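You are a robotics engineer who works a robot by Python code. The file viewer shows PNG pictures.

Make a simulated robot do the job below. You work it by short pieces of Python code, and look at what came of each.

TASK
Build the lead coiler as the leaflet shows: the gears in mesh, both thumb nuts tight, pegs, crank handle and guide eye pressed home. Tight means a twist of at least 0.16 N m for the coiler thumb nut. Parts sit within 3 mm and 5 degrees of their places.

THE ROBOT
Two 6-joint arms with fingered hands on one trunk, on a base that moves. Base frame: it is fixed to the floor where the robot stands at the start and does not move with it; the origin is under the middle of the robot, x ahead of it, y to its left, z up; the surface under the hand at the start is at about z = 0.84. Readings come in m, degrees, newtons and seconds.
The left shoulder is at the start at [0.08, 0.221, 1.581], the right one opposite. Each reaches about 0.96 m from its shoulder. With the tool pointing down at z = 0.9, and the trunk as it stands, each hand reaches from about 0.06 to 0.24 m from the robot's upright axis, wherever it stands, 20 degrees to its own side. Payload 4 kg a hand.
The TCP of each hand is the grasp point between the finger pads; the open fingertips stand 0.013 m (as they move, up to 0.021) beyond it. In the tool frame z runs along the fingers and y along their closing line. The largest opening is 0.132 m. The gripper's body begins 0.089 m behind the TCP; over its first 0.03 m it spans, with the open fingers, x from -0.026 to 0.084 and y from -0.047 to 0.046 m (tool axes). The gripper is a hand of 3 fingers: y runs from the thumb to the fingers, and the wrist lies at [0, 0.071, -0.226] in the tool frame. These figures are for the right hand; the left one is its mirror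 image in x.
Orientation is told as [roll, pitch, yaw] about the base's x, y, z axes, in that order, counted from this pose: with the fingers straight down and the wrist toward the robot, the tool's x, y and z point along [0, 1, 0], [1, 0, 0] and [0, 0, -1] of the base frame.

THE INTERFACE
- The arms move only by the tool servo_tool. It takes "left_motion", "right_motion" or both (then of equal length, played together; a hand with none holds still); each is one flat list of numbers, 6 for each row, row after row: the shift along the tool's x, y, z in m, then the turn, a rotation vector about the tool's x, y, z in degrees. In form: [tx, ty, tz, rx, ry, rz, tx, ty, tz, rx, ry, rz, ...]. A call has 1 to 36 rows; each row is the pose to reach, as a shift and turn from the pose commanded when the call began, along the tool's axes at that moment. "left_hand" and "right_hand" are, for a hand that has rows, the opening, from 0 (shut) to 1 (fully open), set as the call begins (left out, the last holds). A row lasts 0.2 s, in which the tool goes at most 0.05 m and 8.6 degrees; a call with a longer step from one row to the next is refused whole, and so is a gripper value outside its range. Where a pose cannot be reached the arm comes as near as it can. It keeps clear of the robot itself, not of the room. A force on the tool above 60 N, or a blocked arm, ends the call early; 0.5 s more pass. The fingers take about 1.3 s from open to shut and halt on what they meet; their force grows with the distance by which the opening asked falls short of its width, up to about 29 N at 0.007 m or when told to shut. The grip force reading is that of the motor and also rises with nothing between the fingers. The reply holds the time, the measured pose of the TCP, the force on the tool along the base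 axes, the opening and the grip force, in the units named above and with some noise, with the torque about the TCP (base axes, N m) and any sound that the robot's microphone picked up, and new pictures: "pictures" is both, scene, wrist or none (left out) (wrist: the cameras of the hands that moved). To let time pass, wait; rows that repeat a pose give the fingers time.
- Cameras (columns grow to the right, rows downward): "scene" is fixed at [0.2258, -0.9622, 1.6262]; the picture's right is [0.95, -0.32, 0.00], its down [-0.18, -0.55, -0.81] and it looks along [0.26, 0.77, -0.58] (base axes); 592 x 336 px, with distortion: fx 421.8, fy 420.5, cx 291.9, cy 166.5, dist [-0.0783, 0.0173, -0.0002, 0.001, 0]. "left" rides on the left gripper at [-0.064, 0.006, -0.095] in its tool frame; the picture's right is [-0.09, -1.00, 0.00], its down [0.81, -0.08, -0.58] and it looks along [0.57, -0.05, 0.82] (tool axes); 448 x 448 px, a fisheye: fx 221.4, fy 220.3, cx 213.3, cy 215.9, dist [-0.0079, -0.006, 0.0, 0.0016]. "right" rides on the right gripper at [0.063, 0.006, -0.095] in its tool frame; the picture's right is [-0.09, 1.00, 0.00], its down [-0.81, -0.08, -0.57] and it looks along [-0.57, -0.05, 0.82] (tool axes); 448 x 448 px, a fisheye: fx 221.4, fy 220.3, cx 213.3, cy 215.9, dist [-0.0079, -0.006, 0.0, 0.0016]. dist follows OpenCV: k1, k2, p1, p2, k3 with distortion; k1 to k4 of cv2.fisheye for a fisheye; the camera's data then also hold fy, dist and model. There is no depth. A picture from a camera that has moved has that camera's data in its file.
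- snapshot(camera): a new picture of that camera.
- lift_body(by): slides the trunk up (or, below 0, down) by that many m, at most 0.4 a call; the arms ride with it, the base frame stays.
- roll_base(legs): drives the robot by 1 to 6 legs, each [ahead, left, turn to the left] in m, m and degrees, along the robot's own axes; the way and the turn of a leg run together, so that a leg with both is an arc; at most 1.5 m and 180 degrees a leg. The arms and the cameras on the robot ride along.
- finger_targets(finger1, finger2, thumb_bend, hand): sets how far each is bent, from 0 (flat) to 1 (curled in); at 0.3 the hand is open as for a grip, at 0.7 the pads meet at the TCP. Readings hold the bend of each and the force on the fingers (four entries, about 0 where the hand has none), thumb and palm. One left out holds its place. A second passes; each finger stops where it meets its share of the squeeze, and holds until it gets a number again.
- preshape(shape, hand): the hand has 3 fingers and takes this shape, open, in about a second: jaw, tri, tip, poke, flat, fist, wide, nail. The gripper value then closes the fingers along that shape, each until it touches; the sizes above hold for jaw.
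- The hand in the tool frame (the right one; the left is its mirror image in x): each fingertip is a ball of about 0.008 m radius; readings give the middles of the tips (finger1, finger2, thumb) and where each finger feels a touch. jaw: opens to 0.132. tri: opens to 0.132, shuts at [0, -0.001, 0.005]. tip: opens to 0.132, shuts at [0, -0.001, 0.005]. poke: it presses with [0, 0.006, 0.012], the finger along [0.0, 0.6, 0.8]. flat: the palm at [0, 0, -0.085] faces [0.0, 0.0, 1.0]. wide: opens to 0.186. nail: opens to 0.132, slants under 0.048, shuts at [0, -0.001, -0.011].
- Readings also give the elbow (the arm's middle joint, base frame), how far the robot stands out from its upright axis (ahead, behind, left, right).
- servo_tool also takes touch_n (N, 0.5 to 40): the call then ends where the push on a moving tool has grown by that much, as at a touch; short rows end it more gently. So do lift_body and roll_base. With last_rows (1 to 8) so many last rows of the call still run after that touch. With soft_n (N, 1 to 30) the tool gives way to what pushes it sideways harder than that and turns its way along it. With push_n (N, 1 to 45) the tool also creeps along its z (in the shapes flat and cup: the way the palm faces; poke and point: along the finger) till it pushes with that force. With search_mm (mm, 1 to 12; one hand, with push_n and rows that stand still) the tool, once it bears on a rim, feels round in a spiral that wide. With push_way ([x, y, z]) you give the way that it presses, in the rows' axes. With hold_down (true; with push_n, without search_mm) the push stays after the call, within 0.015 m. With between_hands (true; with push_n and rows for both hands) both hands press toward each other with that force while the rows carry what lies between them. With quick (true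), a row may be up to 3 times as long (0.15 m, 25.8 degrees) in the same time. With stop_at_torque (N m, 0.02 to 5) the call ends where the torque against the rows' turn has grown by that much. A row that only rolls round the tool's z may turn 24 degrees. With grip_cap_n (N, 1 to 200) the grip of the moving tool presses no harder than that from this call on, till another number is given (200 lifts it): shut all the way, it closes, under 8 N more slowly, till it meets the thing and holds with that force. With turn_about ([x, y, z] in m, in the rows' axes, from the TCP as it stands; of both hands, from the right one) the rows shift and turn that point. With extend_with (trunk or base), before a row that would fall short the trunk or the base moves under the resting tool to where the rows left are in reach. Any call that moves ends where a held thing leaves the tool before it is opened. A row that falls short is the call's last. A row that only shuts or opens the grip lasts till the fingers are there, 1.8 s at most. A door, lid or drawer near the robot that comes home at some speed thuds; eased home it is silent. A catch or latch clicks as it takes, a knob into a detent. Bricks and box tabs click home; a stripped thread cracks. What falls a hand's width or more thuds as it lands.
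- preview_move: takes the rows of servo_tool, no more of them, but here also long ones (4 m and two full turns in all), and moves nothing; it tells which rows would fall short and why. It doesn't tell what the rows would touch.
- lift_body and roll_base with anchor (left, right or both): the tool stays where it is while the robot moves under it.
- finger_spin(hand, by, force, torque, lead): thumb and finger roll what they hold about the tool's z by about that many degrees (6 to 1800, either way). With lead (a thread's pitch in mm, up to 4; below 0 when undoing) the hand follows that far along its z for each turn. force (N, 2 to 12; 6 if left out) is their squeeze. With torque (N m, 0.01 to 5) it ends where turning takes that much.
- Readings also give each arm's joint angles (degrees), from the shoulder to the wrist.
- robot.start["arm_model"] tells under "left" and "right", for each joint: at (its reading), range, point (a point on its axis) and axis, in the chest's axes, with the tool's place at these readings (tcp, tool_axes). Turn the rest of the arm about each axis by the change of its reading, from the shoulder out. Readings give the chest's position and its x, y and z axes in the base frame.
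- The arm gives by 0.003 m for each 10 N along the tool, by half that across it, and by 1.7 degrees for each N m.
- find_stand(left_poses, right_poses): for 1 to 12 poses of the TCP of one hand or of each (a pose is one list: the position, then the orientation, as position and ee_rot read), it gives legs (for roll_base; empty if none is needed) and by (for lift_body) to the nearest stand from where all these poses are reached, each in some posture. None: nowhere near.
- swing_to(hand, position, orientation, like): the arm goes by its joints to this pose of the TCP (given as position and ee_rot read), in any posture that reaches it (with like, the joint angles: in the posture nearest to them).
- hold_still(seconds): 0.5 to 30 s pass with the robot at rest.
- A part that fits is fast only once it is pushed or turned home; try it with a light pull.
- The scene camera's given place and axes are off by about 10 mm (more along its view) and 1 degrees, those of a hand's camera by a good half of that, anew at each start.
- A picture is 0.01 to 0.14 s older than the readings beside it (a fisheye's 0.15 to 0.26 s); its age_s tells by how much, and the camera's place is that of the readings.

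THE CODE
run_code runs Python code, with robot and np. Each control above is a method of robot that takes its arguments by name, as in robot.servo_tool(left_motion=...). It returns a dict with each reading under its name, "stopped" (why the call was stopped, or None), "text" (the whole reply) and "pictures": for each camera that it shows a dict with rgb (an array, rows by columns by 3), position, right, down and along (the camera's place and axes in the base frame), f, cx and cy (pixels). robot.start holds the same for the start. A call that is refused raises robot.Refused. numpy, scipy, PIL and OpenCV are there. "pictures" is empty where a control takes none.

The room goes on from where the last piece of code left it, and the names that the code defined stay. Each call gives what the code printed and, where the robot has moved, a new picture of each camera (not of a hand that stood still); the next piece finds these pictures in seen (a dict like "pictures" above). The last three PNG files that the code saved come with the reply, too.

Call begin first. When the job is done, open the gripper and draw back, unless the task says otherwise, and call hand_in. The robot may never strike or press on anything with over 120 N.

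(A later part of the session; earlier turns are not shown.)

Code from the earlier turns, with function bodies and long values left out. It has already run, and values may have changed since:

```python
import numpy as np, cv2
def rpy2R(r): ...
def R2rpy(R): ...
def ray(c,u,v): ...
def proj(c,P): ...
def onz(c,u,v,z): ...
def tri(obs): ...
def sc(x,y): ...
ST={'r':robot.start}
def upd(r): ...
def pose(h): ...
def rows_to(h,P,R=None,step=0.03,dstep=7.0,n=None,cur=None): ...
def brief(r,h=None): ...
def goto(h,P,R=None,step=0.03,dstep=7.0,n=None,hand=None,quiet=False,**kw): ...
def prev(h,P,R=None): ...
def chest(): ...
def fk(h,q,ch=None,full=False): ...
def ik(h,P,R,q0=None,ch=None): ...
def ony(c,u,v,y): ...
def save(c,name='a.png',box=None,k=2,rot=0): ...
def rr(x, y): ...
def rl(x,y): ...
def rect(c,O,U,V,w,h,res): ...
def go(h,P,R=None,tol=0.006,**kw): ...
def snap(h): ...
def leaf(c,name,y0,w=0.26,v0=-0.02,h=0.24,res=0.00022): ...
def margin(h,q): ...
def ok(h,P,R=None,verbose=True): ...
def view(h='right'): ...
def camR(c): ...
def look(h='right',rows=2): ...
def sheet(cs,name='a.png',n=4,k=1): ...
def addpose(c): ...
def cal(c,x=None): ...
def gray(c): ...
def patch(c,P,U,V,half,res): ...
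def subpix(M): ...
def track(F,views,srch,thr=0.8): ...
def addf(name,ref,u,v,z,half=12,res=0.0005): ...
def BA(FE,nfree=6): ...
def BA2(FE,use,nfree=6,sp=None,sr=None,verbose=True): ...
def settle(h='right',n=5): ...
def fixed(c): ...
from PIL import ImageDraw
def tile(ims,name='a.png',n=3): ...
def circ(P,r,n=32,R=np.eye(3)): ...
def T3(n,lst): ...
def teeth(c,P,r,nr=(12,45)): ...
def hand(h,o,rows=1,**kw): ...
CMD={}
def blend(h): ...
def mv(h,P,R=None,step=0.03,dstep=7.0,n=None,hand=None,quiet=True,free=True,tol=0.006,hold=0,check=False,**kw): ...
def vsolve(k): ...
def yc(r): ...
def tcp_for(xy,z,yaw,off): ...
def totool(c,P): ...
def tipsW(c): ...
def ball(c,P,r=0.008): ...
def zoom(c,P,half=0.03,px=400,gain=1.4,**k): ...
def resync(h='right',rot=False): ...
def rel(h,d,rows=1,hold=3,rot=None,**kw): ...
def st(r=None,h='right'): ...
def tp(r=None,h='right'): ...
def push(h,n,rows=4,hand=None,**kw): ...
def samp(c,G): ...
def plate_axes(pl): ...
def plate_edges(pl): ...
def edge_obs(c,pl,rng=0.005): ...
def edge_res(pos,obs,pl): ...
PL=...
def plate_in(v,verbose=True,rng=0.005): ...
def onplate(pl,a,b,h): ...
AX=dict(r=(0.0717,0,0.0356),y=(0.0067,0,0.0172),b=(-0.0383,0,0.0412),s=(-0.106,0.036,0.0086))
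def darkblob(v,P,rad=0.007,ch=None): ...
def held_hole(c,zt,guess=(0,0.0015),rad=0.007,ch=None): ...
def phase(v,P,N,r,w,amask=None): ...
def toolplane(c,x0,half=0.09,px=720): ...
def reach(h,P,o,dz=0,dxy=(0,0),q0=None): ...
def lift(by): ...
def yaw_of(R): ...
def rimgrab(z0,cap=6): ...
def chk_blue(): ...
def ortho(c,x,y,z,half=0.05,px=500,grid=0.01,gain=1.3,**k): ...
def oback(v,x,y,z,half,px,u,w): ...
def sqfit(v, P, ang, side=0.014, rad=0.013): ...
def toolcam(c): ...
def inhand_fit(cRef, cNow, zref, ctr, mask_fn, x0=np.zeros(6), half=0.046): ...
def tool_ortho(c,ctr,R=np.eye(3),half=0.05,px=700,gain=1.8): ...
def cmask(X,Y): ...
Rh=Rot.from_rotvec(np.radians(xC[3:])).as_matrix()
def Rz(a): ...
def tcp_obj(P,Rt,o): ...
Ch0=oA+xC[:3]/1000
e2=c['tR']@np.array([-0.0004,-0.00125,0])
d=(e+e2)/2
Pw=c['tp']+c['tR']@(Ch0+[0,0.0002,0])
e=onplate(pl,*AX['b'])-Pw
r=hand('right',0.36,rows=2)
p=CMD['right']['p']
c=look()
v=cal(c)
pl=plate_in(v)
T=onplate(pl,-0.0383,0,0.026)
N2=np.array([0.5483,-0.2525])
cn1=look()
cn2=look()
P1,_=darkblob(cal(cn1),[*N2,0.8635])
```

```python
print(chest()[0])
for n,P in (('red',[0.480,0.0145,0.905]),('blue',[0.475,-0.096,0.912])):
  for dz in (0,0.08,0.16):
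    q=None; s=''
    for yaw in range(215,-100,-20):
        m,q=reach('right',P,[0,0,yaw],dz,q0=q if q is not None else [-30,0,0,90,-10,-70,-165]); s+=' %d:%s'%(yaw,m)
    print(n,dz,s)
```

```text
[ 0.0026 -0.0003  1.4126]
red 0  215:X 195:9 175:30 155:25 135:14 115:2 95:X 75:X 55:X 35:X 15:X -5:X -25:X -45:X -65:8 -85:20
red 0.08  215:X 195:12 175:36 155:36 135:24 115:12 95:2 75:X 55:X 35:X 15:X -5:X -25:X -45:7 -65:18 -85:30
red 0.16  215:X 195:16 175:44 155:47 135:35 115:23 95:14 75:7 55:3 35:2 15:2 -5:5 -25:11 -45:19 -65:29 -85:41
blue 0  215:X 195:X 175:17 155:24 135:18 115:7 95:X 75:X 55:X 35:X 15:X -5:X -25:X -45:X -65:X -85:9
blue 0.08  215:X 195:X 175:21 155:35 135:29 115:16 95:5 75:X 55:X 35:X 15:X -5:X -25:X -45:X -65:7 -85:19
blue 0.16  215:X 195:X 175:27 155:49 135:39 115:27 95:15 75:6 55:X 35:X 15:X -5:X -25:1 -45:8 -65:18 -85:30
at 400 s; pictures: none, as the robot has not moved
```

```python
mv('right',tcp_for(N2,0.90,130,(0,0)),[0,0,130])
lift(0.15)
NT=0.8648
def over(xy,z,yaw,off,zt,opening,ch=None,rad=0.007):
    mv('right',tcp_for(xy,max(z+0.04,0.93),yaw,off),[0,0,yaw],hand=opening,check=True)
    mv('right',tcp_for(xy,z,yaw,off),[0,0,yaw],step=0.01,check=True)
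    c=look(); P,r_=darkblob(cal(c),[*xy,zt],rad,ch); o=totool(c,P); print('seen',P,r_,o)
    return c,P,o
c,P,o=over(N2,0.882,140,(0,yc(.014)),NT,0.31)
p=CMD['right']['p']+c['tR']@np.array([o[0],o[1]-yc(.014),0])
mv('right',[p[0],p[1],0.872],step=0.006,free=False)
cA,cB=rimgrab(0.860,cap=8)
zt=cA['tp'][2]-NT; print(zt,held_hole(cA,zt),held_hole(cB,zt))
```

```text
left t 402.8 pos [0.6199, 0.3304, 1.1796] rot [0.0, -62.2, -0.1] F [-0.2, 0.5, -0.4] T [0.01, 0.0, 0.02] w 0.1316 ff 0.0 stop: None
right t 402.8 pos [0.5477, -0.252, 1.0481] rot [0.2, 0.0, 129.8] F [0.0, 0.0, 0.3] T [0.03, 0.01, 0.01] w 0.0649 ff 0.0 stop: None
seen [ 0.5491 -0.2525  0.8648] 0.003316863796001772 [-0.0002  0.002   0.0181]
t 408.9 p [0.549, -0.2539, 0.8671] rot [0.2, 0.0, 139.9] Fm [-0.2, -0.3, -0.9] T [0.0, -0.02, -0.04] w 0.0411 g 0.1 ff [0.0, 0.0, 0.0] | stopped in row 6 (right hand): the force on the tool changed by as much as was asked; the commanded pose now l 
   tips [[12.9, 28.1, 4.8], [-12.3, 27.7, 5.2], [-0.6, -28.4, 3.8]] touch []
t 409.8 p [0.5478, -0.2532, 0.8666] rot [0.1, 0.0, 140.0] Fm [-0.49, -0.02, 2.01] T [0.08, 0.04, -0.02] w 0.0404 g 0.0 ff [0.1, 3.5, 0.3] |  
   tips [[12.4, 29.0, 4.7], [-12.3, 27.7, 5.2], [-0.6, -28.4, 3.8]] touch [None, [-12.0, 28.3, 14.9], [-2.3, -32.6, 14.7]]
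t 411.6 p [0.5482, -0.2533, 0.8666] rot [0.1, 0.1, 139.9] Fm [-0.1, -0.03, 3.28] T [0.02, -0.01, -0.02] w 0.0187 g 7.8 ff [3.7, 6.4, 8.8] |  
   tips [[12.5, 18.6, 4.4], [-12.0, 18.3, 4.4], [0.3, -18.6, 3.7]] touch [[8.6, 12.9, 4.8], [-10.2, 14.3, 7.8], [0.1, -11.6, 5.6]]
t 413.2 p [0.5482, -0.2534, 0.8665] rot [0.1, 0.1, 139.9] Fm [0.25, 0.72, 4.54] T [0.08, -0.01, 0.0] w 0.0188 g 7.7 ff [4.2, 8.1, 9.5] |  
   tips [[12.5, 18.6, 4.4], [-12.0, 18.3, 4.4], [0.3, -18.6, 3.7]] touch [[8.9, 13.7, 6.7], [-9.9, 14.7, 9.0], [0.4, -12.0, 5.6]]
t 414.9 p [0.5483, -0.254, 0.8742] rot [0.2, 0.1, 139.9] Fm [-0.2, 0.25, -0.56] T [0.01, 0.01, 0.0] w 0.0184 g 7.6 ff [3.9, 4.5, 8.2] |  
   tips [[12.5, 18.6, 4.4], [-12.2, 18.6, 5.5], [0.3, -18.6, 3.7]] touch [[9.2, 13.0, 4.4], [-9.1, 12.7, 5.5], [-0.2, -11.1, 3.2]]
t 416.2 p [0.5483, -0.2539, 0.8743] rot [0.2, 0.1, 139.9] Fm [-0.26, 0.21, -0.54] T [0.0, 0.01, -0.01] w 0.0184 g 8.4 ff [3.8, 4.4, 8.1] |  
   tips [[12.5, 18.6, 4.4], [-12.2, 18.6, 5.5], [0.3, -18.6, 3.7]] touch [[9.7, 12.4, 4.9], [-8.2, 12.8, 5.0], [0.3, -10.4, 3.6]]
0.0017000000000000348 (array([ 0.546 , -0.2501,  0.8648]), array([-0.0011,  0.0039,  0.0017]), np.float64(0.0028350175706934743)) (array([ 0.546 , -0.2507,  0.8726]), array([-0.001 ,  0.0038,  0.0017]), np.float64(0.002810349453526255))
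at 416 s; pictures: scene, right, left, a.png
```

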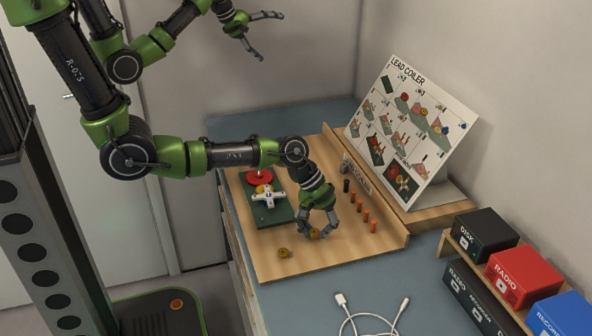

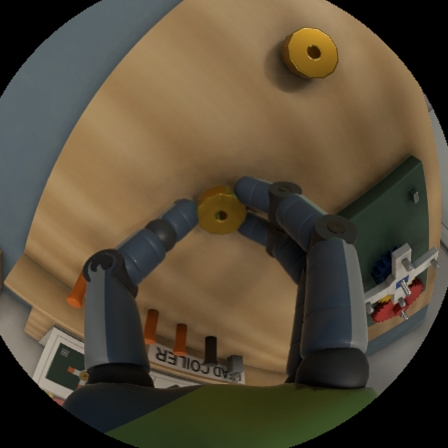

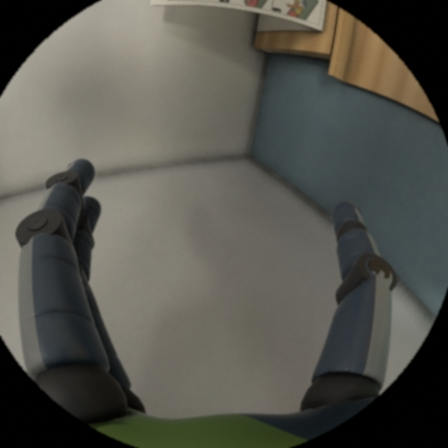

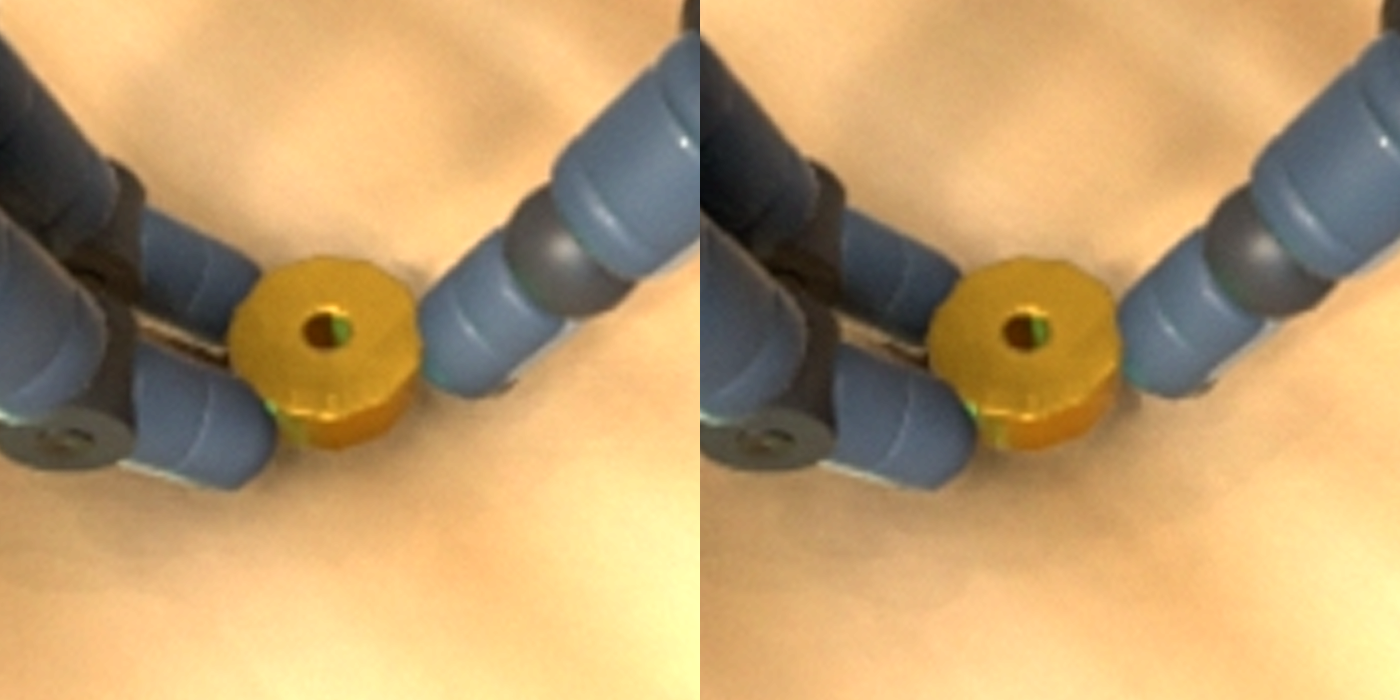

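```python
def tool_circ(c,ctr,radii,half=0.02,px=600,gain=1.8):
    im=tool_ortho(c,ctr,half=half,px=px,gain=gain); d=ImageDraw.Draw(im)
    for r_ in radii:
        q=r_/(2*half/px); d.ellipse([px/2-q,px/2-q,px/2+q,px/2+q],outline=(0,255,0))
    return im
tile([tool_circ(cB,[0,0.003,0.0017],[0.014,0.0035]),tool_circ(cB,[0,0.003,0.0117],[0.014])],'a.png')
```

```text
at 416 s; pictures: a.png
```

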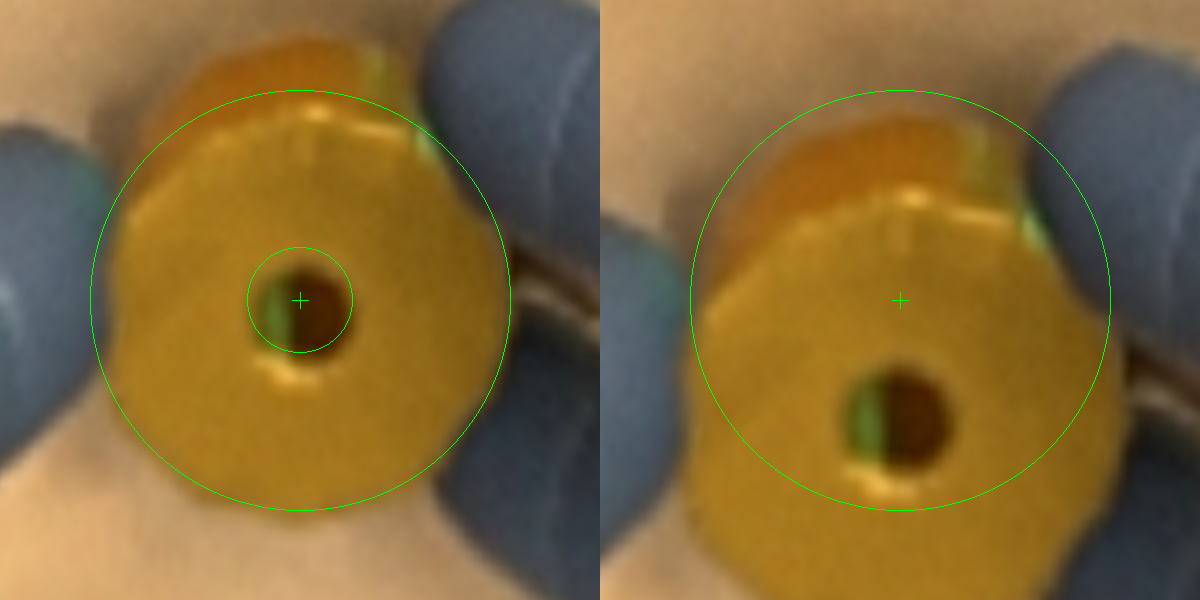

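```python
off=np.array([0,0.0032])
p=CMD['right']['p']; mv('right',[p[0],p[1],0.94],step=0.012)
T=onplate(PL,*AX['r'])
mv('right',tcp_for([0.56,-0.02],0.94,170,off),[0,0,170],step=0.02,check=True)
mv('right',tcp_for(T,0.94,185,off),[0,0,185],step=0.015,check=True)
mv('right',tcp_for(T,0.923,185,off),[0,0,185],step=0.006,check=True)
def chk(key,off,zb,half=0.035):
    c=look(); st(); v=cal(c); pl=plate_in(v); Pb=c['tp']+c['tR']@np.array([off[0],off[1],zb]); T=onplate(pl,*AX[key]); e=T-Pb; print('err mm',e*1000)
    return c,v,pl,e,T
c,v,pl,e,T=chk('r',off,0.0153)
Tr=onplate(pl,0.0722,0,0.0102);Th=onplate(pl,0.0722,0,0.0202)
tile([ortho(v,*Tr,0.05,700,circles=[(*Tr[:2],0.0425)]),zoom(v,T,0.035,700,gain=2,marks=[circ(Th,0.012),circ(Th,0.004),circ(T,0.003)])],'a.png')
```

```text
t 424.2 p [0.4844, 0.0144, 0.922] rot [0.0, 0.2, -174.9] Fm [-0.04, 0.04, -0.52] T [-0.02, -0.04, 0.02] w 0.0194 g 8.0 ff [4.2, 4.3, 8.2] |  
  plate d [-0.03  0.   -0.02  0.48] n [0, 0, 30, 26] med 0.04
err mm [-1.4408  0.3191 -5.3437]
at 424 s; pictures: scene, right, a.png
```

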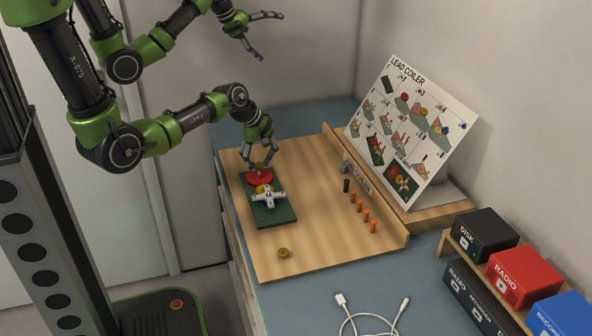

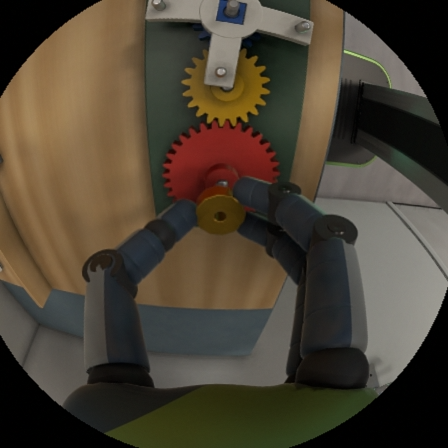

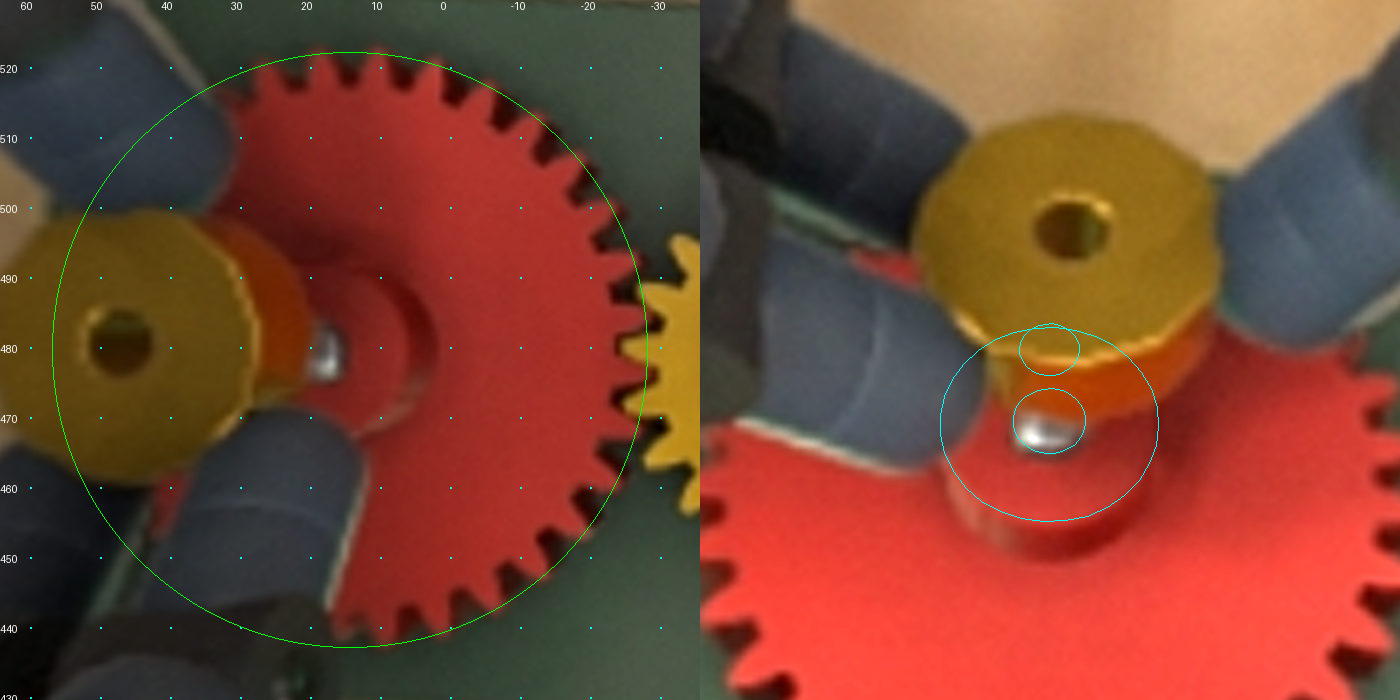

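```python
rel('right',[e[0],e[1],-0.003],hold=1)
c,v,pl,e,T=chk('r',off,0.0153)
p=CMD['right']['p']+[e[0]*0.7,e[1]*0.7,0]
r=mv('right',[p[0],p[1],0.905],step=0.001,touch_n=2.5); st(r); tp(r)
c,v,pl,e,T=chk('r',off,0.0153)
r=push('right',3,rows=6); st(r)
c,v,pl,e,T=chk('r',off,0.0153)
Th=onplate(pl,0.0722,0,0.0202)
tile([tool_circ(c,[0,0.0032,0.0003],[0.014,0.0035],px=700),zoom(v,T,0.035,700,gain=2,marks=[circ(Th,0.012),circ(Th,0.004),circ(T,0.003)])],'a.png')
```

```text
t 425.6 p [0.4811, 0.0143, 0.9197] rot [0.0, 0.2, -174.9] Fm [0.19, -0.17, -0.61] T [0.01, 0.02, 0.01] w 0.0194 g 8.4 ff [3.8, 4.5, 8.1] |  
  plate d [-1.3   0.04  0.02  0.78] n [0, 0, 29, 25] med 0.05
err mm [ 0.5276  0.4801 -2.7389]
t 427.4 p [0.4811, 0.0149, 0.9166] rot [0.0, 0.2, -174.9] Fm [0.0, -0.5, -0.3] T [0.01, -0.02, 0.0] w 0.02 g 8.3 ff [4.0, 4.6, 8.6] | stopped in row 6 (right hand): the force on the tool changed by as much as was asked; the commanded pose now l 
   tips [[12.5, 18.6, 4.4], [-12.5, 18.4, 5.1], [0.3, -18.6, 3.7]] touch [[8.9, 12.3, 5.4], [-8.8, 12.7, 5.1], [0.4, -12.0, 4.1]]
t 427.9 p [0.4808, 0.0149, 0.9168] rot [0.0, 0.2, -174.9] Fm [0.06, 0.46, 0.24] T [0.01, -0.01, -0.02] w 0.0189 g 7.8 ff [3.2, 5.1, 7.8] |  
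  plate d [-1.07 -0.49 -0.05  0.6 ] n [1, 0, 29, 25] med 0.08
err mm [ 1.1512 -0.6497 -0.0212]
t 429.4 p [0.481, 0.015, 0.9162] rot [0.0, 0.2, -174.9] Fm [-0.43, 0.26, 1.71] T [-0.01, 0.03, -0.04] w 0.0189 g 8.0 ff [3.5, 5.2, 8.5] |  
t 429.8 p [0.481, 0.0151, 0.9161] rot [0.0, 0.2, -174.9] Fm [0.13, 0.0, 3.59] T [-0.02, -0.03, 0.03] w 0.0189 g 8.2 ff [3.7, 5.2, 8.6] |  
  plate d [-1.07 -0.72  0.    0.61] n [1, 0, 29, 24] med 0.07
err mm [ 0.8776 -1.0452  0.685 ]
at 430 s; pictures: scene, right, a.png
```

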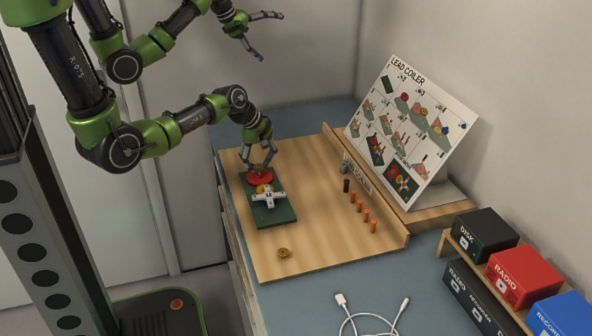

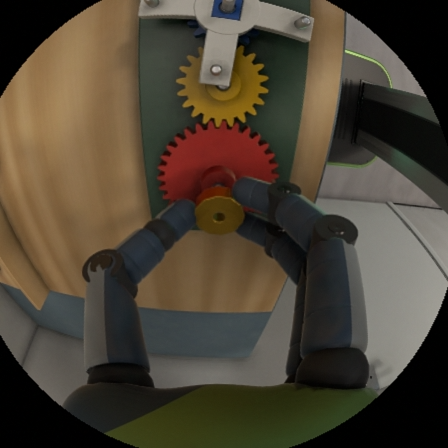

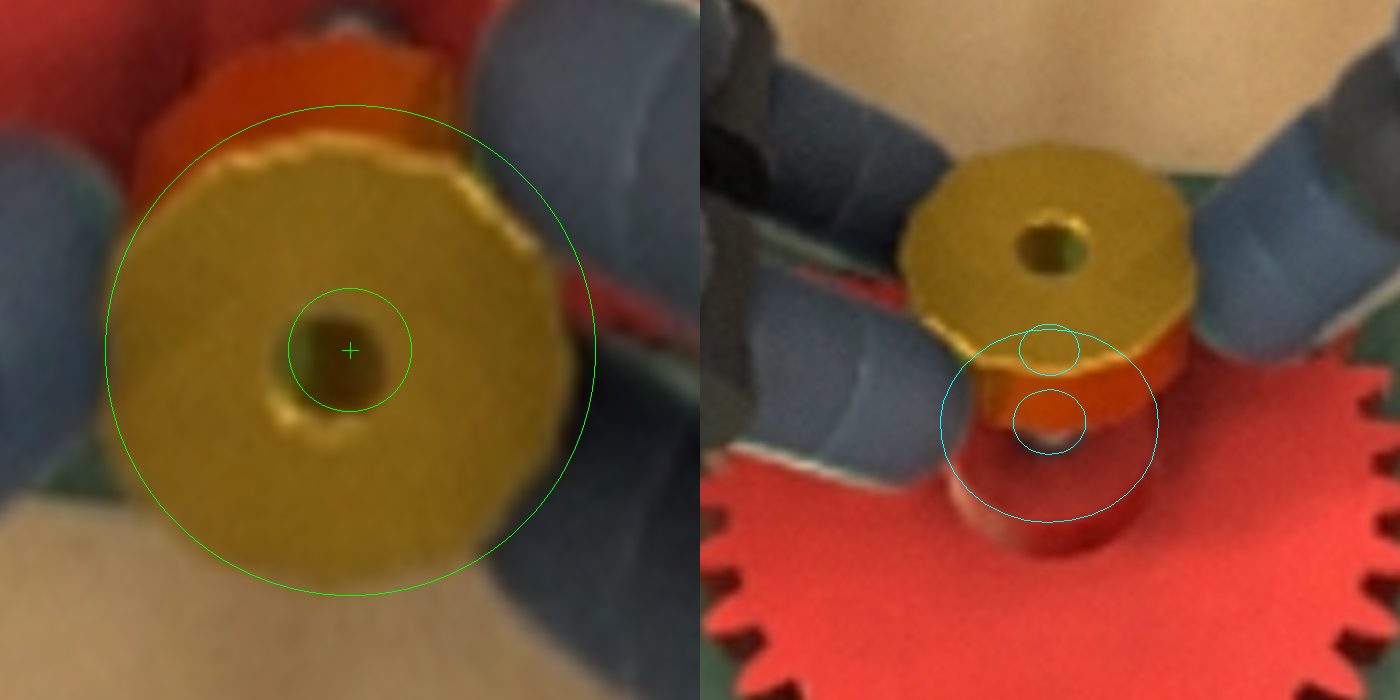

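```python
from scipy.optimize import minimize
def gear_center(v,P,N,r,w,amask):
    P=np.array(P,float)
    def f(x): return -sum(phase(v,P+[x[0]/1000,x[1]/1000,0],N,rr_,w,amask)[1] for rr_ in (r-0.001,r,r+0.001))
    s=minimize(f,[0,0],method='Nelder-Mead',options=dict(xatol=0.01,fatol=1e-3,initial_simplex=[[0,0],[.5,0],[0,.5]]))
    Q=P+[s.x[0]/1000,s.x[1]/1000,0]; return Q,phase(v,Q,N,r,w,amask)
Tr=onplate(pl,0.0722,0,0.0102)
Q,ph=gear_center(v,Tr,32,0.0395,[1,-1.5,0],lambda a:(np.abs(a-270)<95)|(a<5)); print(Tr,Q,ph,totool(c,Q))
Ty=onplate(pl,0.0067,0,0.0102)
Q2,ph=gear_center(v,Ty,20,0.0245,[.5,.5,-1.5],lambda a:(np.abs(a-270)>40)); print(Ty,Q2,ph)
print(ST['r']['text'])
rows=[x for i in range(1,14) for x in (0,0,0,0,0,i*20)]
print(robot.preview_move(right_motion=rows)['text'])
```

```text
[0.4788 0.0137 0.8761] [0.4796 0.0132 0.8761] (np.float64(5.554774347854843), np.float64(12.031465963471316)) [0.0017 0.0018 0.04  ]
[ 0.4758 -0.0517  0.8761] [ 0.476  -0.0522  0.8761] (np.float64(11.289233616298418), np.float64(18.48308059910449))
clock: 429.8
left_position: [0.6204, 0.3319, 1.1818]
left_ee_rot: [-0.1, -62.2, 0.0]
left_force: [-0.2, 0.3, -0.1]
left_mean force: [-0.27, 0.06, 0.02]
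left_wrist_torque: [-0.02, 0.0, -0.01]
left_width: 0.1316
left_finger_force: 0.1
left_shape: jaw
left_bend: [0.3, 0.3, 0.3]
left_finger forces: [0.0, 0.1, 0.0, 0.0, 0.0, 0.1]
left_fingertips: [[-0.0125, 0.0738, 0.0057], [0.0117, 0.0738, 0.0048], [0.0004, -0.0751, 0.0039]]
left_joint angles: [16.6, 6.6, 0.0, 117.0, 6.4, -101.9, -14.1]
left_elbow: [0.1582, 0.2436, 1.193]
right_position: [0.481, 0.0151, 0.9161]
right_ee_rot: [0.0, 0.2, -174.9]
right_force: [0.1, 0.0, 3.4]
right_mean force: [0.13, 0.0, 3.59]
right_wrist_torque: [-0.02, -0.03, 0.03]
right_width: 0.0189
right_finger_force: 8.2
right_shape: jaw
right_bend: [0.65, 0.64, 0.65]
right_finger forces: [3.7, 5.2, 0.0, 0.0, 8.6, 0.1]
right_fingertips: [[0.0119, 0.0165, 0.0047], [-0.0116, 0.0164, 0.0049], [-0.0001, -0.0189, 0.0039]]
right_touch: [[0.0082, 0.0121, 0.0052], [-0.0085, 0.012, 0.0048], [0.0005, -0.0121, 0.0042]]
right_joint angles: [-35.0, 3.4, 0.0, 85.2, -23.3, -54.6, -142.4]
right_elbow: [0.1296, -0.1877, 1.1896]
right joints allow a turn about the tool's z of: [120.0, -20.0]
trunk travel left (down, up): [-0.813, 0.027]
robot x, y, heading: [0.0015, -0.0024, -0.1]
stands out: [0.669, 0.29, 0.379, 0.32]
chest position: [0.002, 0.0008, 1.5608]
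chest axes: [[1.0, 0.0, -0.0017], [0.0, 1.0, -0.0007], [0.0017, 0.0007, 1.0]]
right hand would fall short: row 7, 8, 9, 10 (row 7: joint 5 at its end (1 is at the shoulder); short by 0.002 m and 14.0 degrees; another posture of the arm reaches the last pose; with extend_with the robot looks for a place from which the rows are in reach)
right fingertips at the last pose, as now bent (base frame): [[0.498, 0.002, 0.91], [0.475, -0.004, 0.91], [0.477, 0.034, 0.911]]
at 430 s; pictures: scene
```

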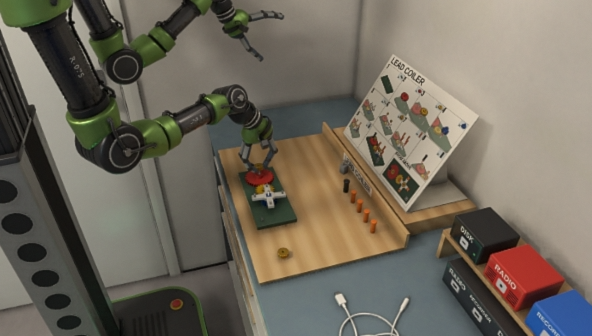

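```python
def axle_tool(c,verbose=True):
    v=cal(c); pl=plate_in(v,False); Tr=onplate(pl,0.0722,0,0.0102)
    yaw=yaw_of(c['tR']); a0=(yaw+90)%360
    Q,ph=gear_center(v,Tr,32,0.0395,[1,-1.5,0],lambda a:(np.abs((a-a0+180)%360-180)<90))
    Q[2]=onplate(pl,*AX['r'])[2]; o=totool(c,Q)
    if verbose: print('  axle top in tool mm',np.round(o*1000,2),'by plate',np.round(totool(c,onplate(pl,*AX['r']))*1000,2))
    return o
axle_tool(c)
d=c['tR']@np.array([0.0014,0,0])
r=rel('right',[d[0],d[1],0.003],hold=1); c=look(); st(); o=axle_tool(c); c_up=c
tile([tool_circ(c,[0,0.0022,0.0003],[0.014,0.0035],px=700),zoom(cal(c),T,0.035,700,gain=2)],'a.png')
```

```text
axle top in tool mm [ 1.8   1.82 14.63] by plate [ 1.12  2.42 14.62]
t 430.9 p [0.4827, 0.0156, 0.9177] rot [0.0, 0.2, -174.9] Fm [-0.25, -0.03, -0.69] T [-0.01, -0.01, -0.01] w 0.0187 g 8.0 ff [2.8, 5.3, 7.7] |  
  axle top in tool mm [ 0.49  2.02 15.7 ] by plate [ 0.87  2.79 15.7 ]
at 431 s; pictures: scene, a.png
```

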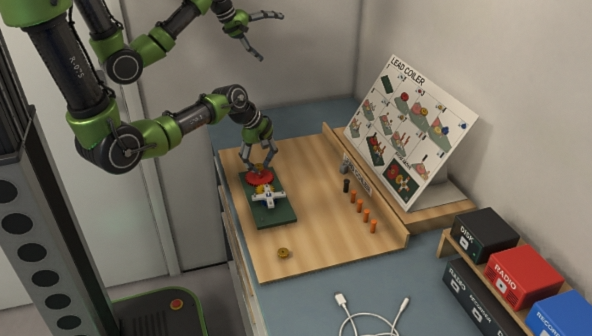

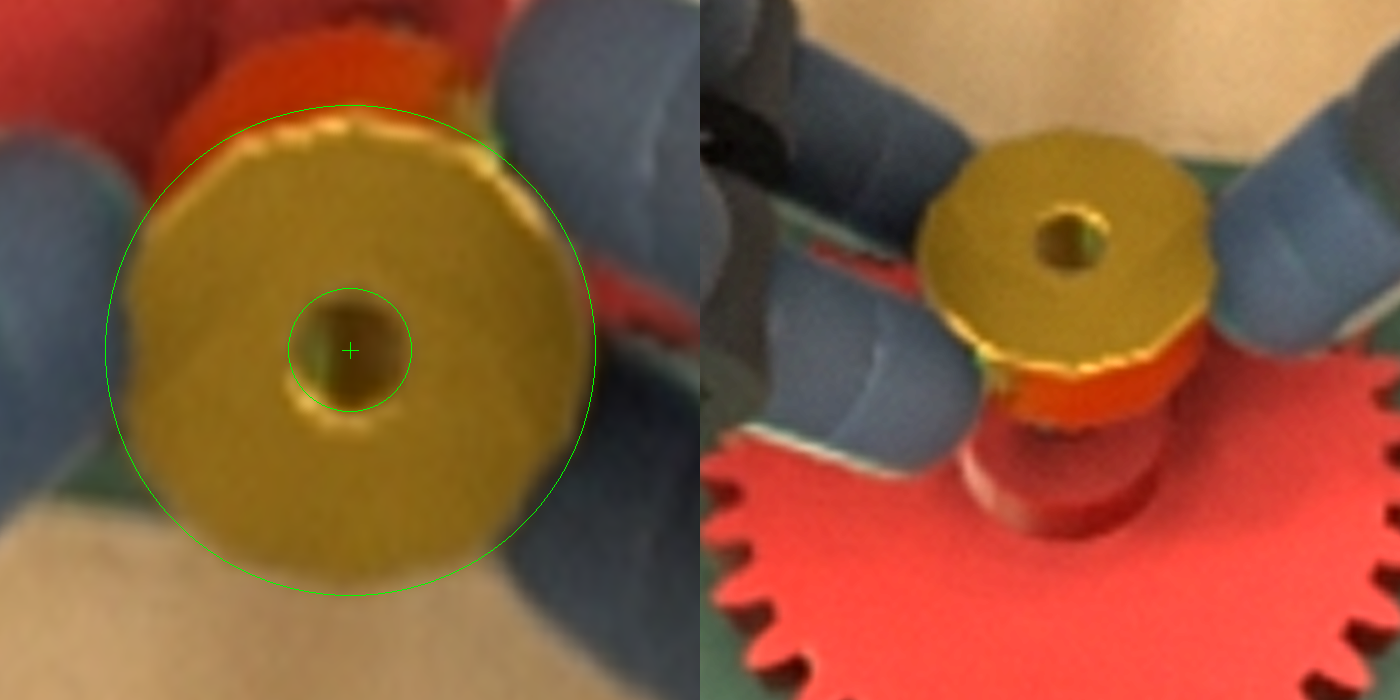

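```python
r=push('right',3,rows=10); st(r); c=look(); st(); tp(); o=axle_tool(c)
tile([tool_circ(c,[0,0.0022,0.0003],[0.014,0.0035],px=700),zoom(cal(c),T,0.035,700,gain=2)],'a.png')
```

```text
t 433.3 p [0.4823, 0.0138, 0.9077] rot [0.0, 0.2, -174.9] Fm [0.01, -0.48, -0.37] T [-0.01, -0.02, 0.05] w 0.0187 g 8.2 ff [3.6, 4.8, 8.2] |  
t 433.7 p [0.4824, 0.0138, 0.9075] rot [0.0, 0.2, -174.9] Fm [0.35, -2.47, 2.61] T [0.04, 0.0, 0.01] w 0.0187 g 8.7 ff [3.8, 5.2, 8.2] |  
   tips [[11.8, 18.2, 5.1], [-11.6, 16.4, 4.9], [-0.1, -18.9, 3.9]] touch [[9.0, 12.0, 4.2], [-9.2, 12.6, 4.5], [-0.3, -11.8, 3.7]]
  axle top in tool mm [-0.18  1.23  5.22] by plate [-0.34  2.34  5.21]
at 434 s; pictures: scene, right, a.png
```

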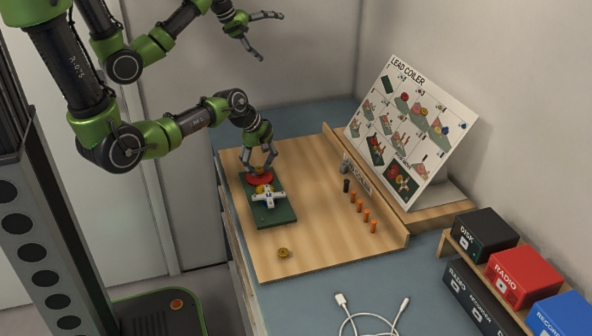

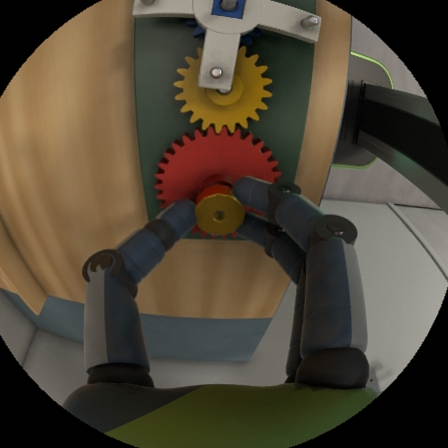

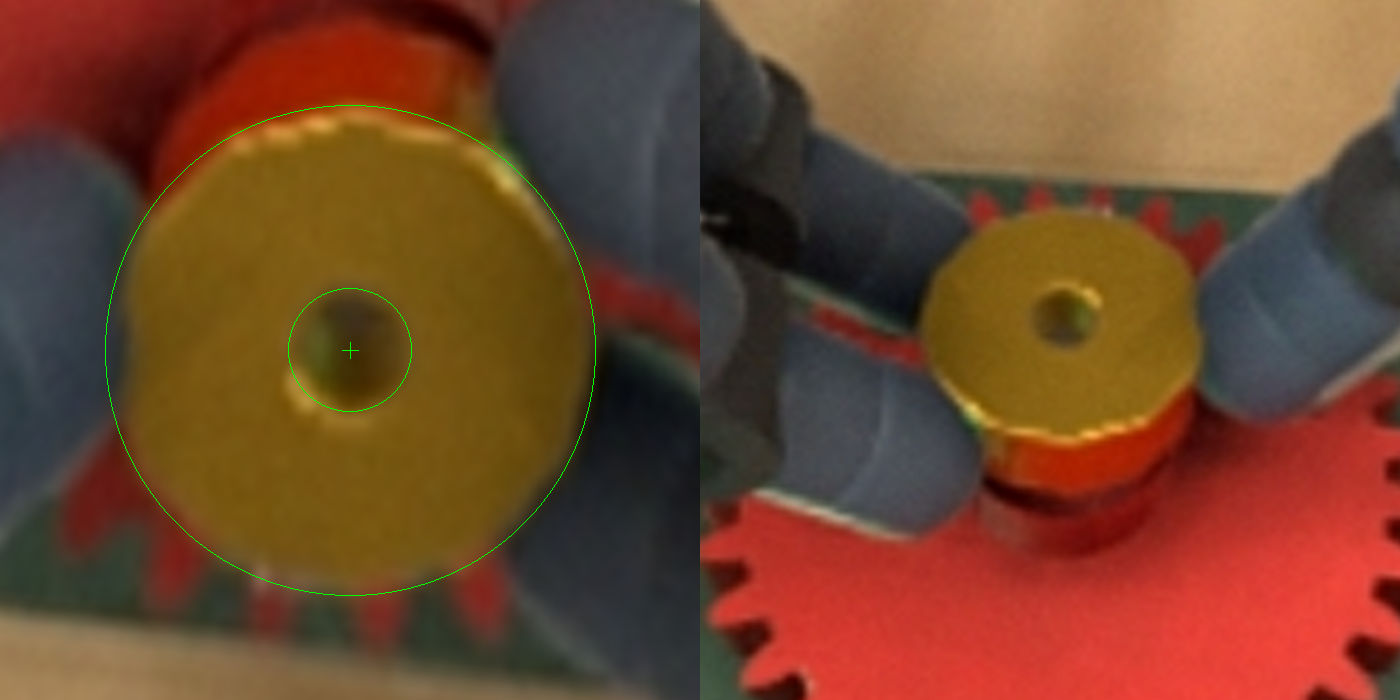

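```python
def relieve(k=0.00022,thr=1.5,n=3):
    for i in range(n):
        r=ST['r']; F=np.array(r.get('right_mean force',r['right_force']))
        if np.hypot(*F[:2])<thr: break
        rel('right',[F[0]*k,F[1]*k,0],hold=3)
def twist(deg,per=8,ax=(0,0.0022,0),hold=0,**kw):
    n=int(np.ceil(abs(deg)/per)); rows=[x for i in range(1,n+1) for x in (0,0,0,0,0,deg*i/n)]; rows+=rows[-6:]*hold
    C=CMD['right']; r=upd(robot.servo_tool(right_motion=[float(x) for x in rows],turn_about=list(ax),**kw))
    if r['stopped'] or 'soft_n' in kw:
        y=yaw_of(rpy2R(r['right_ee_rot'])); C['R']=Rz(y-yaw_of(C['R']))@C['R']; resync('right')
    else:
        Rn=C['R']@Rz(deg); C['p']=C['p']+(C['R']-Rn)@np.array(ax); C['R']=Rn
        if 'push_n' in kw: C['p'][2]=r['right_position'][2]
    return r
relieve(); st()
r=twist(104,push_n=3,stop_at_torque=0.12); st(r); tp(r)
c=look(); st(); o=axle_tool(c)
tile([tool_circ(c,[0,0.0022,0.0003],[0.014,0.0035],px=700),zoom(cal(c),T,0.035,700,gain=2)],'a.png')
```

```text
t 434.6 p [0.4823, 0.0137, 0.9076] rot [0.0, 0.2, -174.9] Fm [0.4, -1.42, 1.72] T [-0.03, 0.03, 0.03] w 0.0187 g 7.8 ff [3.3, 5.0, 8.7] |  
t 437.8 p [0.4797, 0.011, 0.9066] rot [-0.2, 0.0, 80.8] Fm [-0.2, 1.7, 1.7] T [0.0, 0.0, 0.08] w 0.0186 g 8.4 ff [3.9, 6.0, 7.8] |  
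   tips [[11.8, 18.2, 5.1], [-12.3, 18.1, 5.0], [0.0, -17.7, 4.4]] touch [[9.0, 12.1, 5.2], [-8.6, 12.3, 4.8], [-0.7, -12.1, 4.0]]
t 438.3 p [0.4798, 0.0109, 0.9066] rot [-0.1, -0.1, 80.8] Fm [-0.58, 2.05, 2.88] T [0.02, -0.03, 0.03] w 0.0186 g 7.8 ff [4.2, 6.1, 7.6] |  
  axle top in tool mm [-0.58  2.06  4.77] by plate [-0.55  2.68  4.76]
at 438 s; pictures: scene, right, a.png
```

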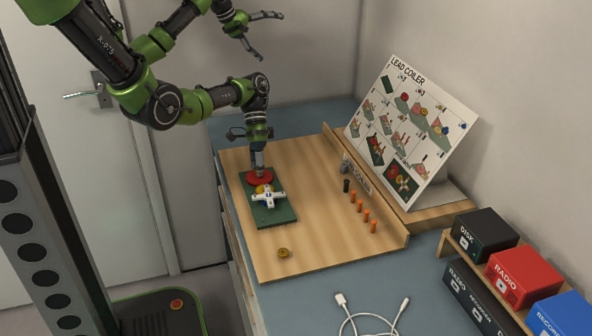

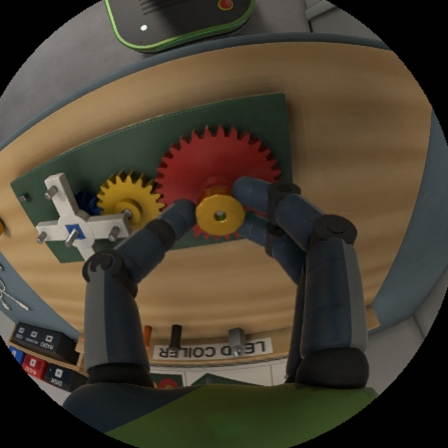

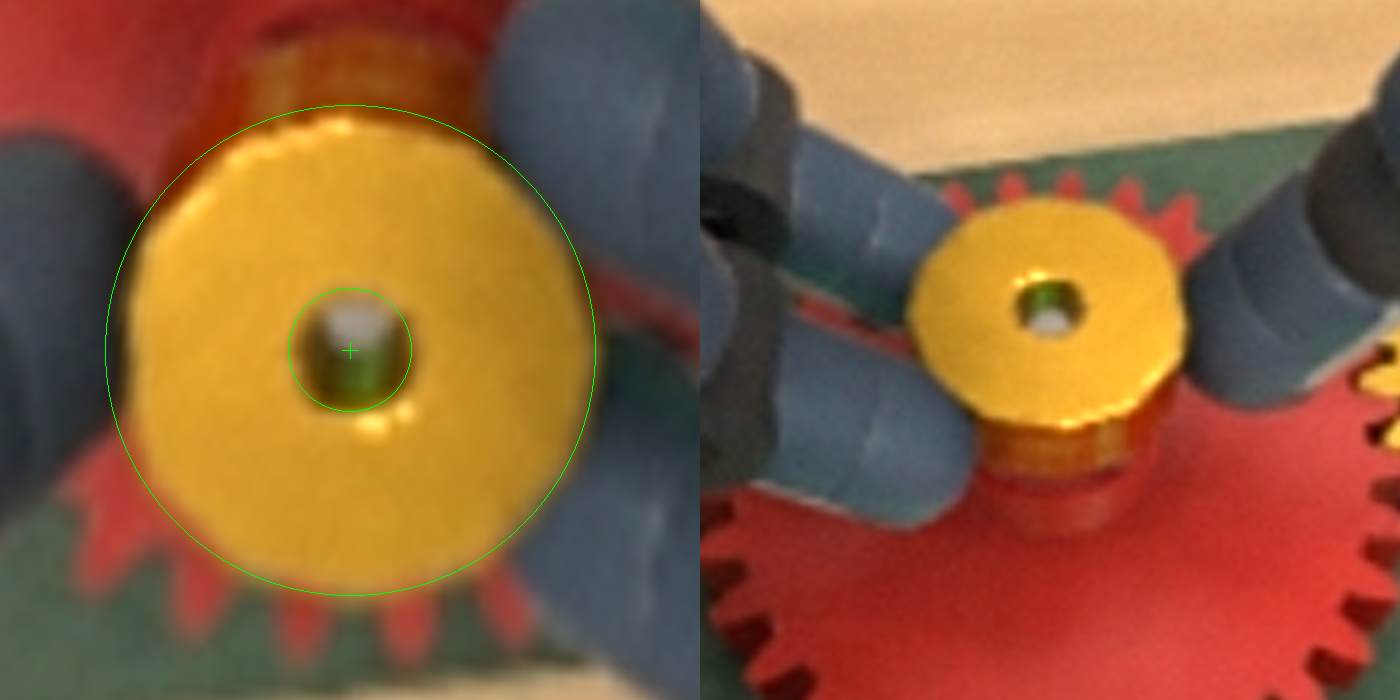

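```python
def centre_on(fn,ztool,yoff=0.0024):
    c=look(); o=fn(c); d=c['tR']@np.array([o[0],o[1]-yoff,o[2]-ztool]); 
    if np.linalg.norm(d)>0.005: raise RuntimeError('far off %s'%d)
    if np.hypot(*d[:2])>0.0006 or abs(d[2])>0.001: rel('right',d,hold=1)
    return c,o
def red_axle(c):
    o=axle_tool(c,False); pl=plate_in(cal(c),False); return (o+totool(c,onplate(pl,*AX['r'])))/2
def regrip(fn,ztool,yaw,cap=8,opening=0.215):
    hand('right',opening,rows=2)
    C=CMD['right']; ax=C['p']+C['R']@np.array([0,0.0024,0])
    mv('right',tcp_for(ax,C['p'][2],yaw,(0,0.0024)),[0,0,yaw],dstep=8,free=False)
    c,o=centre_on(fn,ztool)
    r=hand('right',0.0,rows=5,grip_cap_n=cap); relieve()
    return c,o
turned=104; zax=0.0048
for i in range(4):
    c0,o=regrip(red_axle,zax,186)
    c1=look(); o1=red_axle(c1)
    r=twist(104,push_n=3,stop_at_torque=0.12); st(r)
    turned+=186-yaw_of(rpy2R(r['right_ee_rot']))
    c=look(); o2=red_axle(c); zax=0.0052-0.0015*turned/360
    print(i,'turned',round(turned),'axle in tool',np.round(o1*1000,2),np.round(o2*1000,2))
    if r['stopped']: break
pl=plate_in(cal(c))
tile([tool_circ(c,[0,0.0022,0.0003],[0.014,0.0035],px=700),zoom(cal(c),T,0.035,700,gain=2)],'a.png')
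```

```text
t 449.1 p [0.4794, 0.0111, 0.9042] rot [-0.1, -0.1, 82.0] Fm [0.5, -0.9, 2.3] T [-0.01, 0.0, -0.02] w 0.0188 g 8.1 ff [5.3, 4.9, 9.6] |  
0 turned 208 axle in tool [-0.21  1.94  3.8 ] [-0.05  2.11  2.67]
t 460.0 p [0.4814, 0.0122, 0.9041] rot [-0.1, 0.3, 82.2] Fm [2.6, -2.6, 4.0] T [-0.01, 0.03, 0.04] w 0.0194 g 8.0 ff [5.0, 4.3, 8.9] |  
1 turned 312 axle in tool [0.93 2.18 3.75] [0.36 1.83 2.13]
t 472.3 p [0.479, 0.0112, 0.9029] rot [-0.2, 0.2, 82.0] Fm [0.9, -0.8, 1.8] T [0.02, -0.05, 0.03] w 0.019 g 8.1 ff [5.0, 4.5, 7.8] |  
2 turned 416 axle in tool [0.04 2.15 3.23] [-0.24  1.88  1.8 ]
t 483.8 p [0.4793, 0.0116, 0.9037] rot [-0.1, -0.1, 82.1] Fm [-0.6, -0.8, 1.7] T [0.01, 0.0, 0.03] w 0.0201 g 7.7 ff [4.2, 4.4, 8.3] |  
3 turned 520 axle in tool [-0.4   2.16  2.64] [-0.18  2.11  1.69]
  plate d [-0.12 -0.28 -0.01  1.15] n [13, 17, 59, 15] med 0.05
at 484 s; pictures: scene, right, a.png
```

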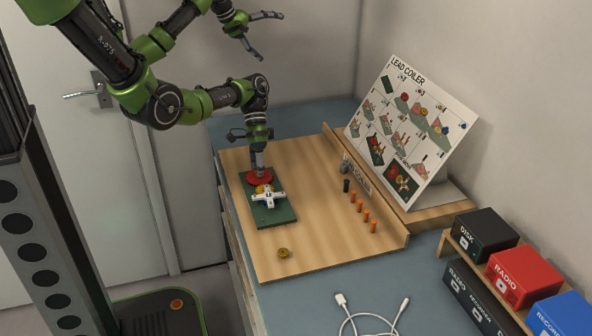

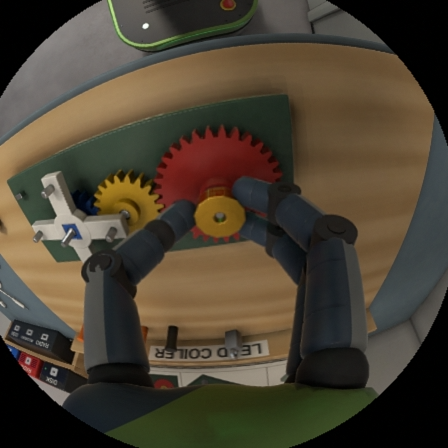

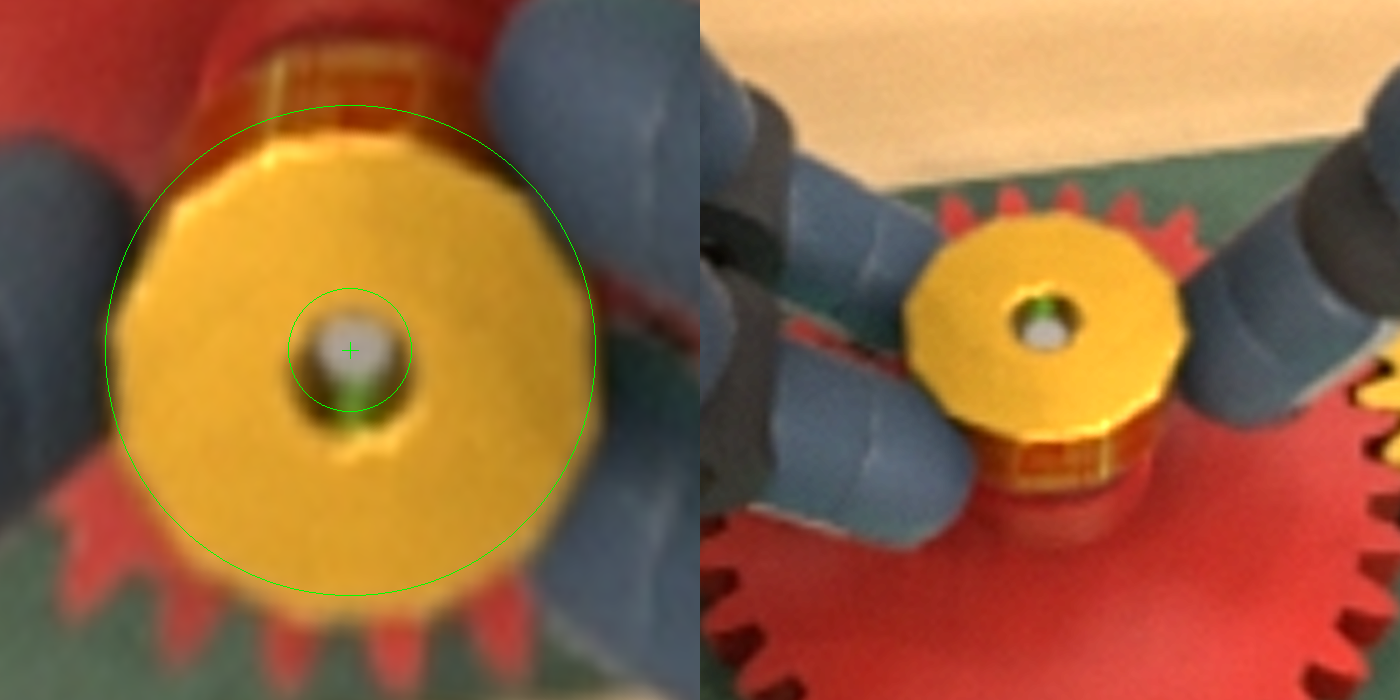

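```python
for i in range(5):
    c0,o=regrip(red_axle,max(zax,0.001),186)
    c1=look(); o1=red_axle(c1)
    r=twist(104,per=6,push_n=3,stop_at_torque=0.10); st(r)
    turned+=186-yaw_of(rpy2R(r['right_ee_rot']))
    c=look(); st(); o2=red_axle(c); zax=0.0052-0.0015*turned/360
    print(i,'turned',round(turned),'axle in tool',np.round(o1*1000,2),np.round(o2*1000,2))
    if r['stopped']: print(r['stopped']); break
pl=plate_in(cal(c))
tile([tool_circ(c,[0,0.0022,0.0003],[0.014,0.0035],px=700),zoom(cal(c),T,0.035,700,gain=2)],'a.png')
```

```text
t 496.5 p [0.4802, 0.0124, 0.9023] rot [0.0, 0.0, 81.7] Fm [1.4, -0.8, 2.7] T [0.05, 0.02, 0.02] w 0.021 g 7.6 ff [4.7, 4.1, 7.9] |  
t 496.9 p [0.4802, 0.0124, 0.9023] rot [0.0, 0.0, 81.7] Fm [1.16, -0.69, 2.78] T [0.01, -0.01, 0.03] w 0.021 g 7.9 ff [4.7, 4.0, 8.0] |  
0 turned 624 axle in tool [-0.36  1.63  2.33] [0.01 1.82 0.63]
t 510.3 p [0.4802, 0.0126, 0.9031] rot [-0.3, 0.0, 81.9] Fm [-0.9, -1.9, 2.5] T [0.03, 0.01, 0.01] w 0.0182 g 8.1 ff [5.7, 4.3, 8.9] |  
t 510.8 p [0.4803, 0.0127, 0.9031] rot [-0.2, -0.1, 81.9] Fm [-0.5, -0.84, 2.17] T [-0.01, -0.01, 0.03] w 0.0186 g 7.7 ff [5.3, 4.7, 8.3] |  
1 turned 728 axle in tool [-0.23  2.48  2.43] [0.52 2.17 1.27]
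t 523.2 p [0.48, 0.013, 0.9002] rot [0.1, 0.1, 81.7] Fm [1.2, -0.9, 4.1] T [0.02, -0.02, 0.0] w 0.0197 g 7.9 ff [5.3, 4.6, 7.4] |  
t 523.6 p [0.48, 0.013, 0.9002] rot [0.0, 0.1, 81.5] Fm [0.65, -0.34, 2.85] T [0.01, 0.01, 0.06] w 0.0197 g 7.8 ff [5.3, 4.5, 7.3] |  
2 turned 832 axle in tool [-0.36  1.74  0.85] [-0.07  1.62 -0.83]
t 535.7 p [0.4803, 0.0124, 0.9003] rot [-0.1, 0.0, 81.9] Fm [0.6, -1.9, 2.4] T [0.02, 0.0, 0.06] w 0.0205 g 8.1 ff [4.2, 3.8, 7.3] |  
t 536.2 p [0.4803, 0.0124, 0.9003] rot [0.0, -0.1, 81.9] Fm [0.73, -1.2, 2.45] T [0.01, 0.0, 0.04] w 0.0205 g 8.4 ff [4.2, 3.9, 7.4] |  
3 turned 936 axle in tool [0.42 2.67 1.06] [-0.16  1.76 -0.62]
t 548.2 p [0.48, 0.0117, 0.9012] rot [-0.4, 0.3, 81.8] Fm [2.8, -0.5, 2.4] T [0.0, 0.0, 0.02] w 0.0199 g 8.0 ff [3.5, 4.6, 9.0] |  
t 548.7 p [0.48, 0.0116, 0.9012] rot [-0.3, 0.5, 81.8] Fm [2.85, -1.93, 2.19] T [0.02, 0.01, 0.04] w 0.0199 g 7.5 ff [3.5, 4.6, 9.0] |  
4 turned 1041 axle in tool [-0.37  2.23  0.3 ] [-0.28  2.32 -0.9 ]
  plate d [ 0.73 -0.22 -0.04  1.23] n [13, 16, 59, 17] med 0.06
at 549 s; pictures: scene, a.png
```

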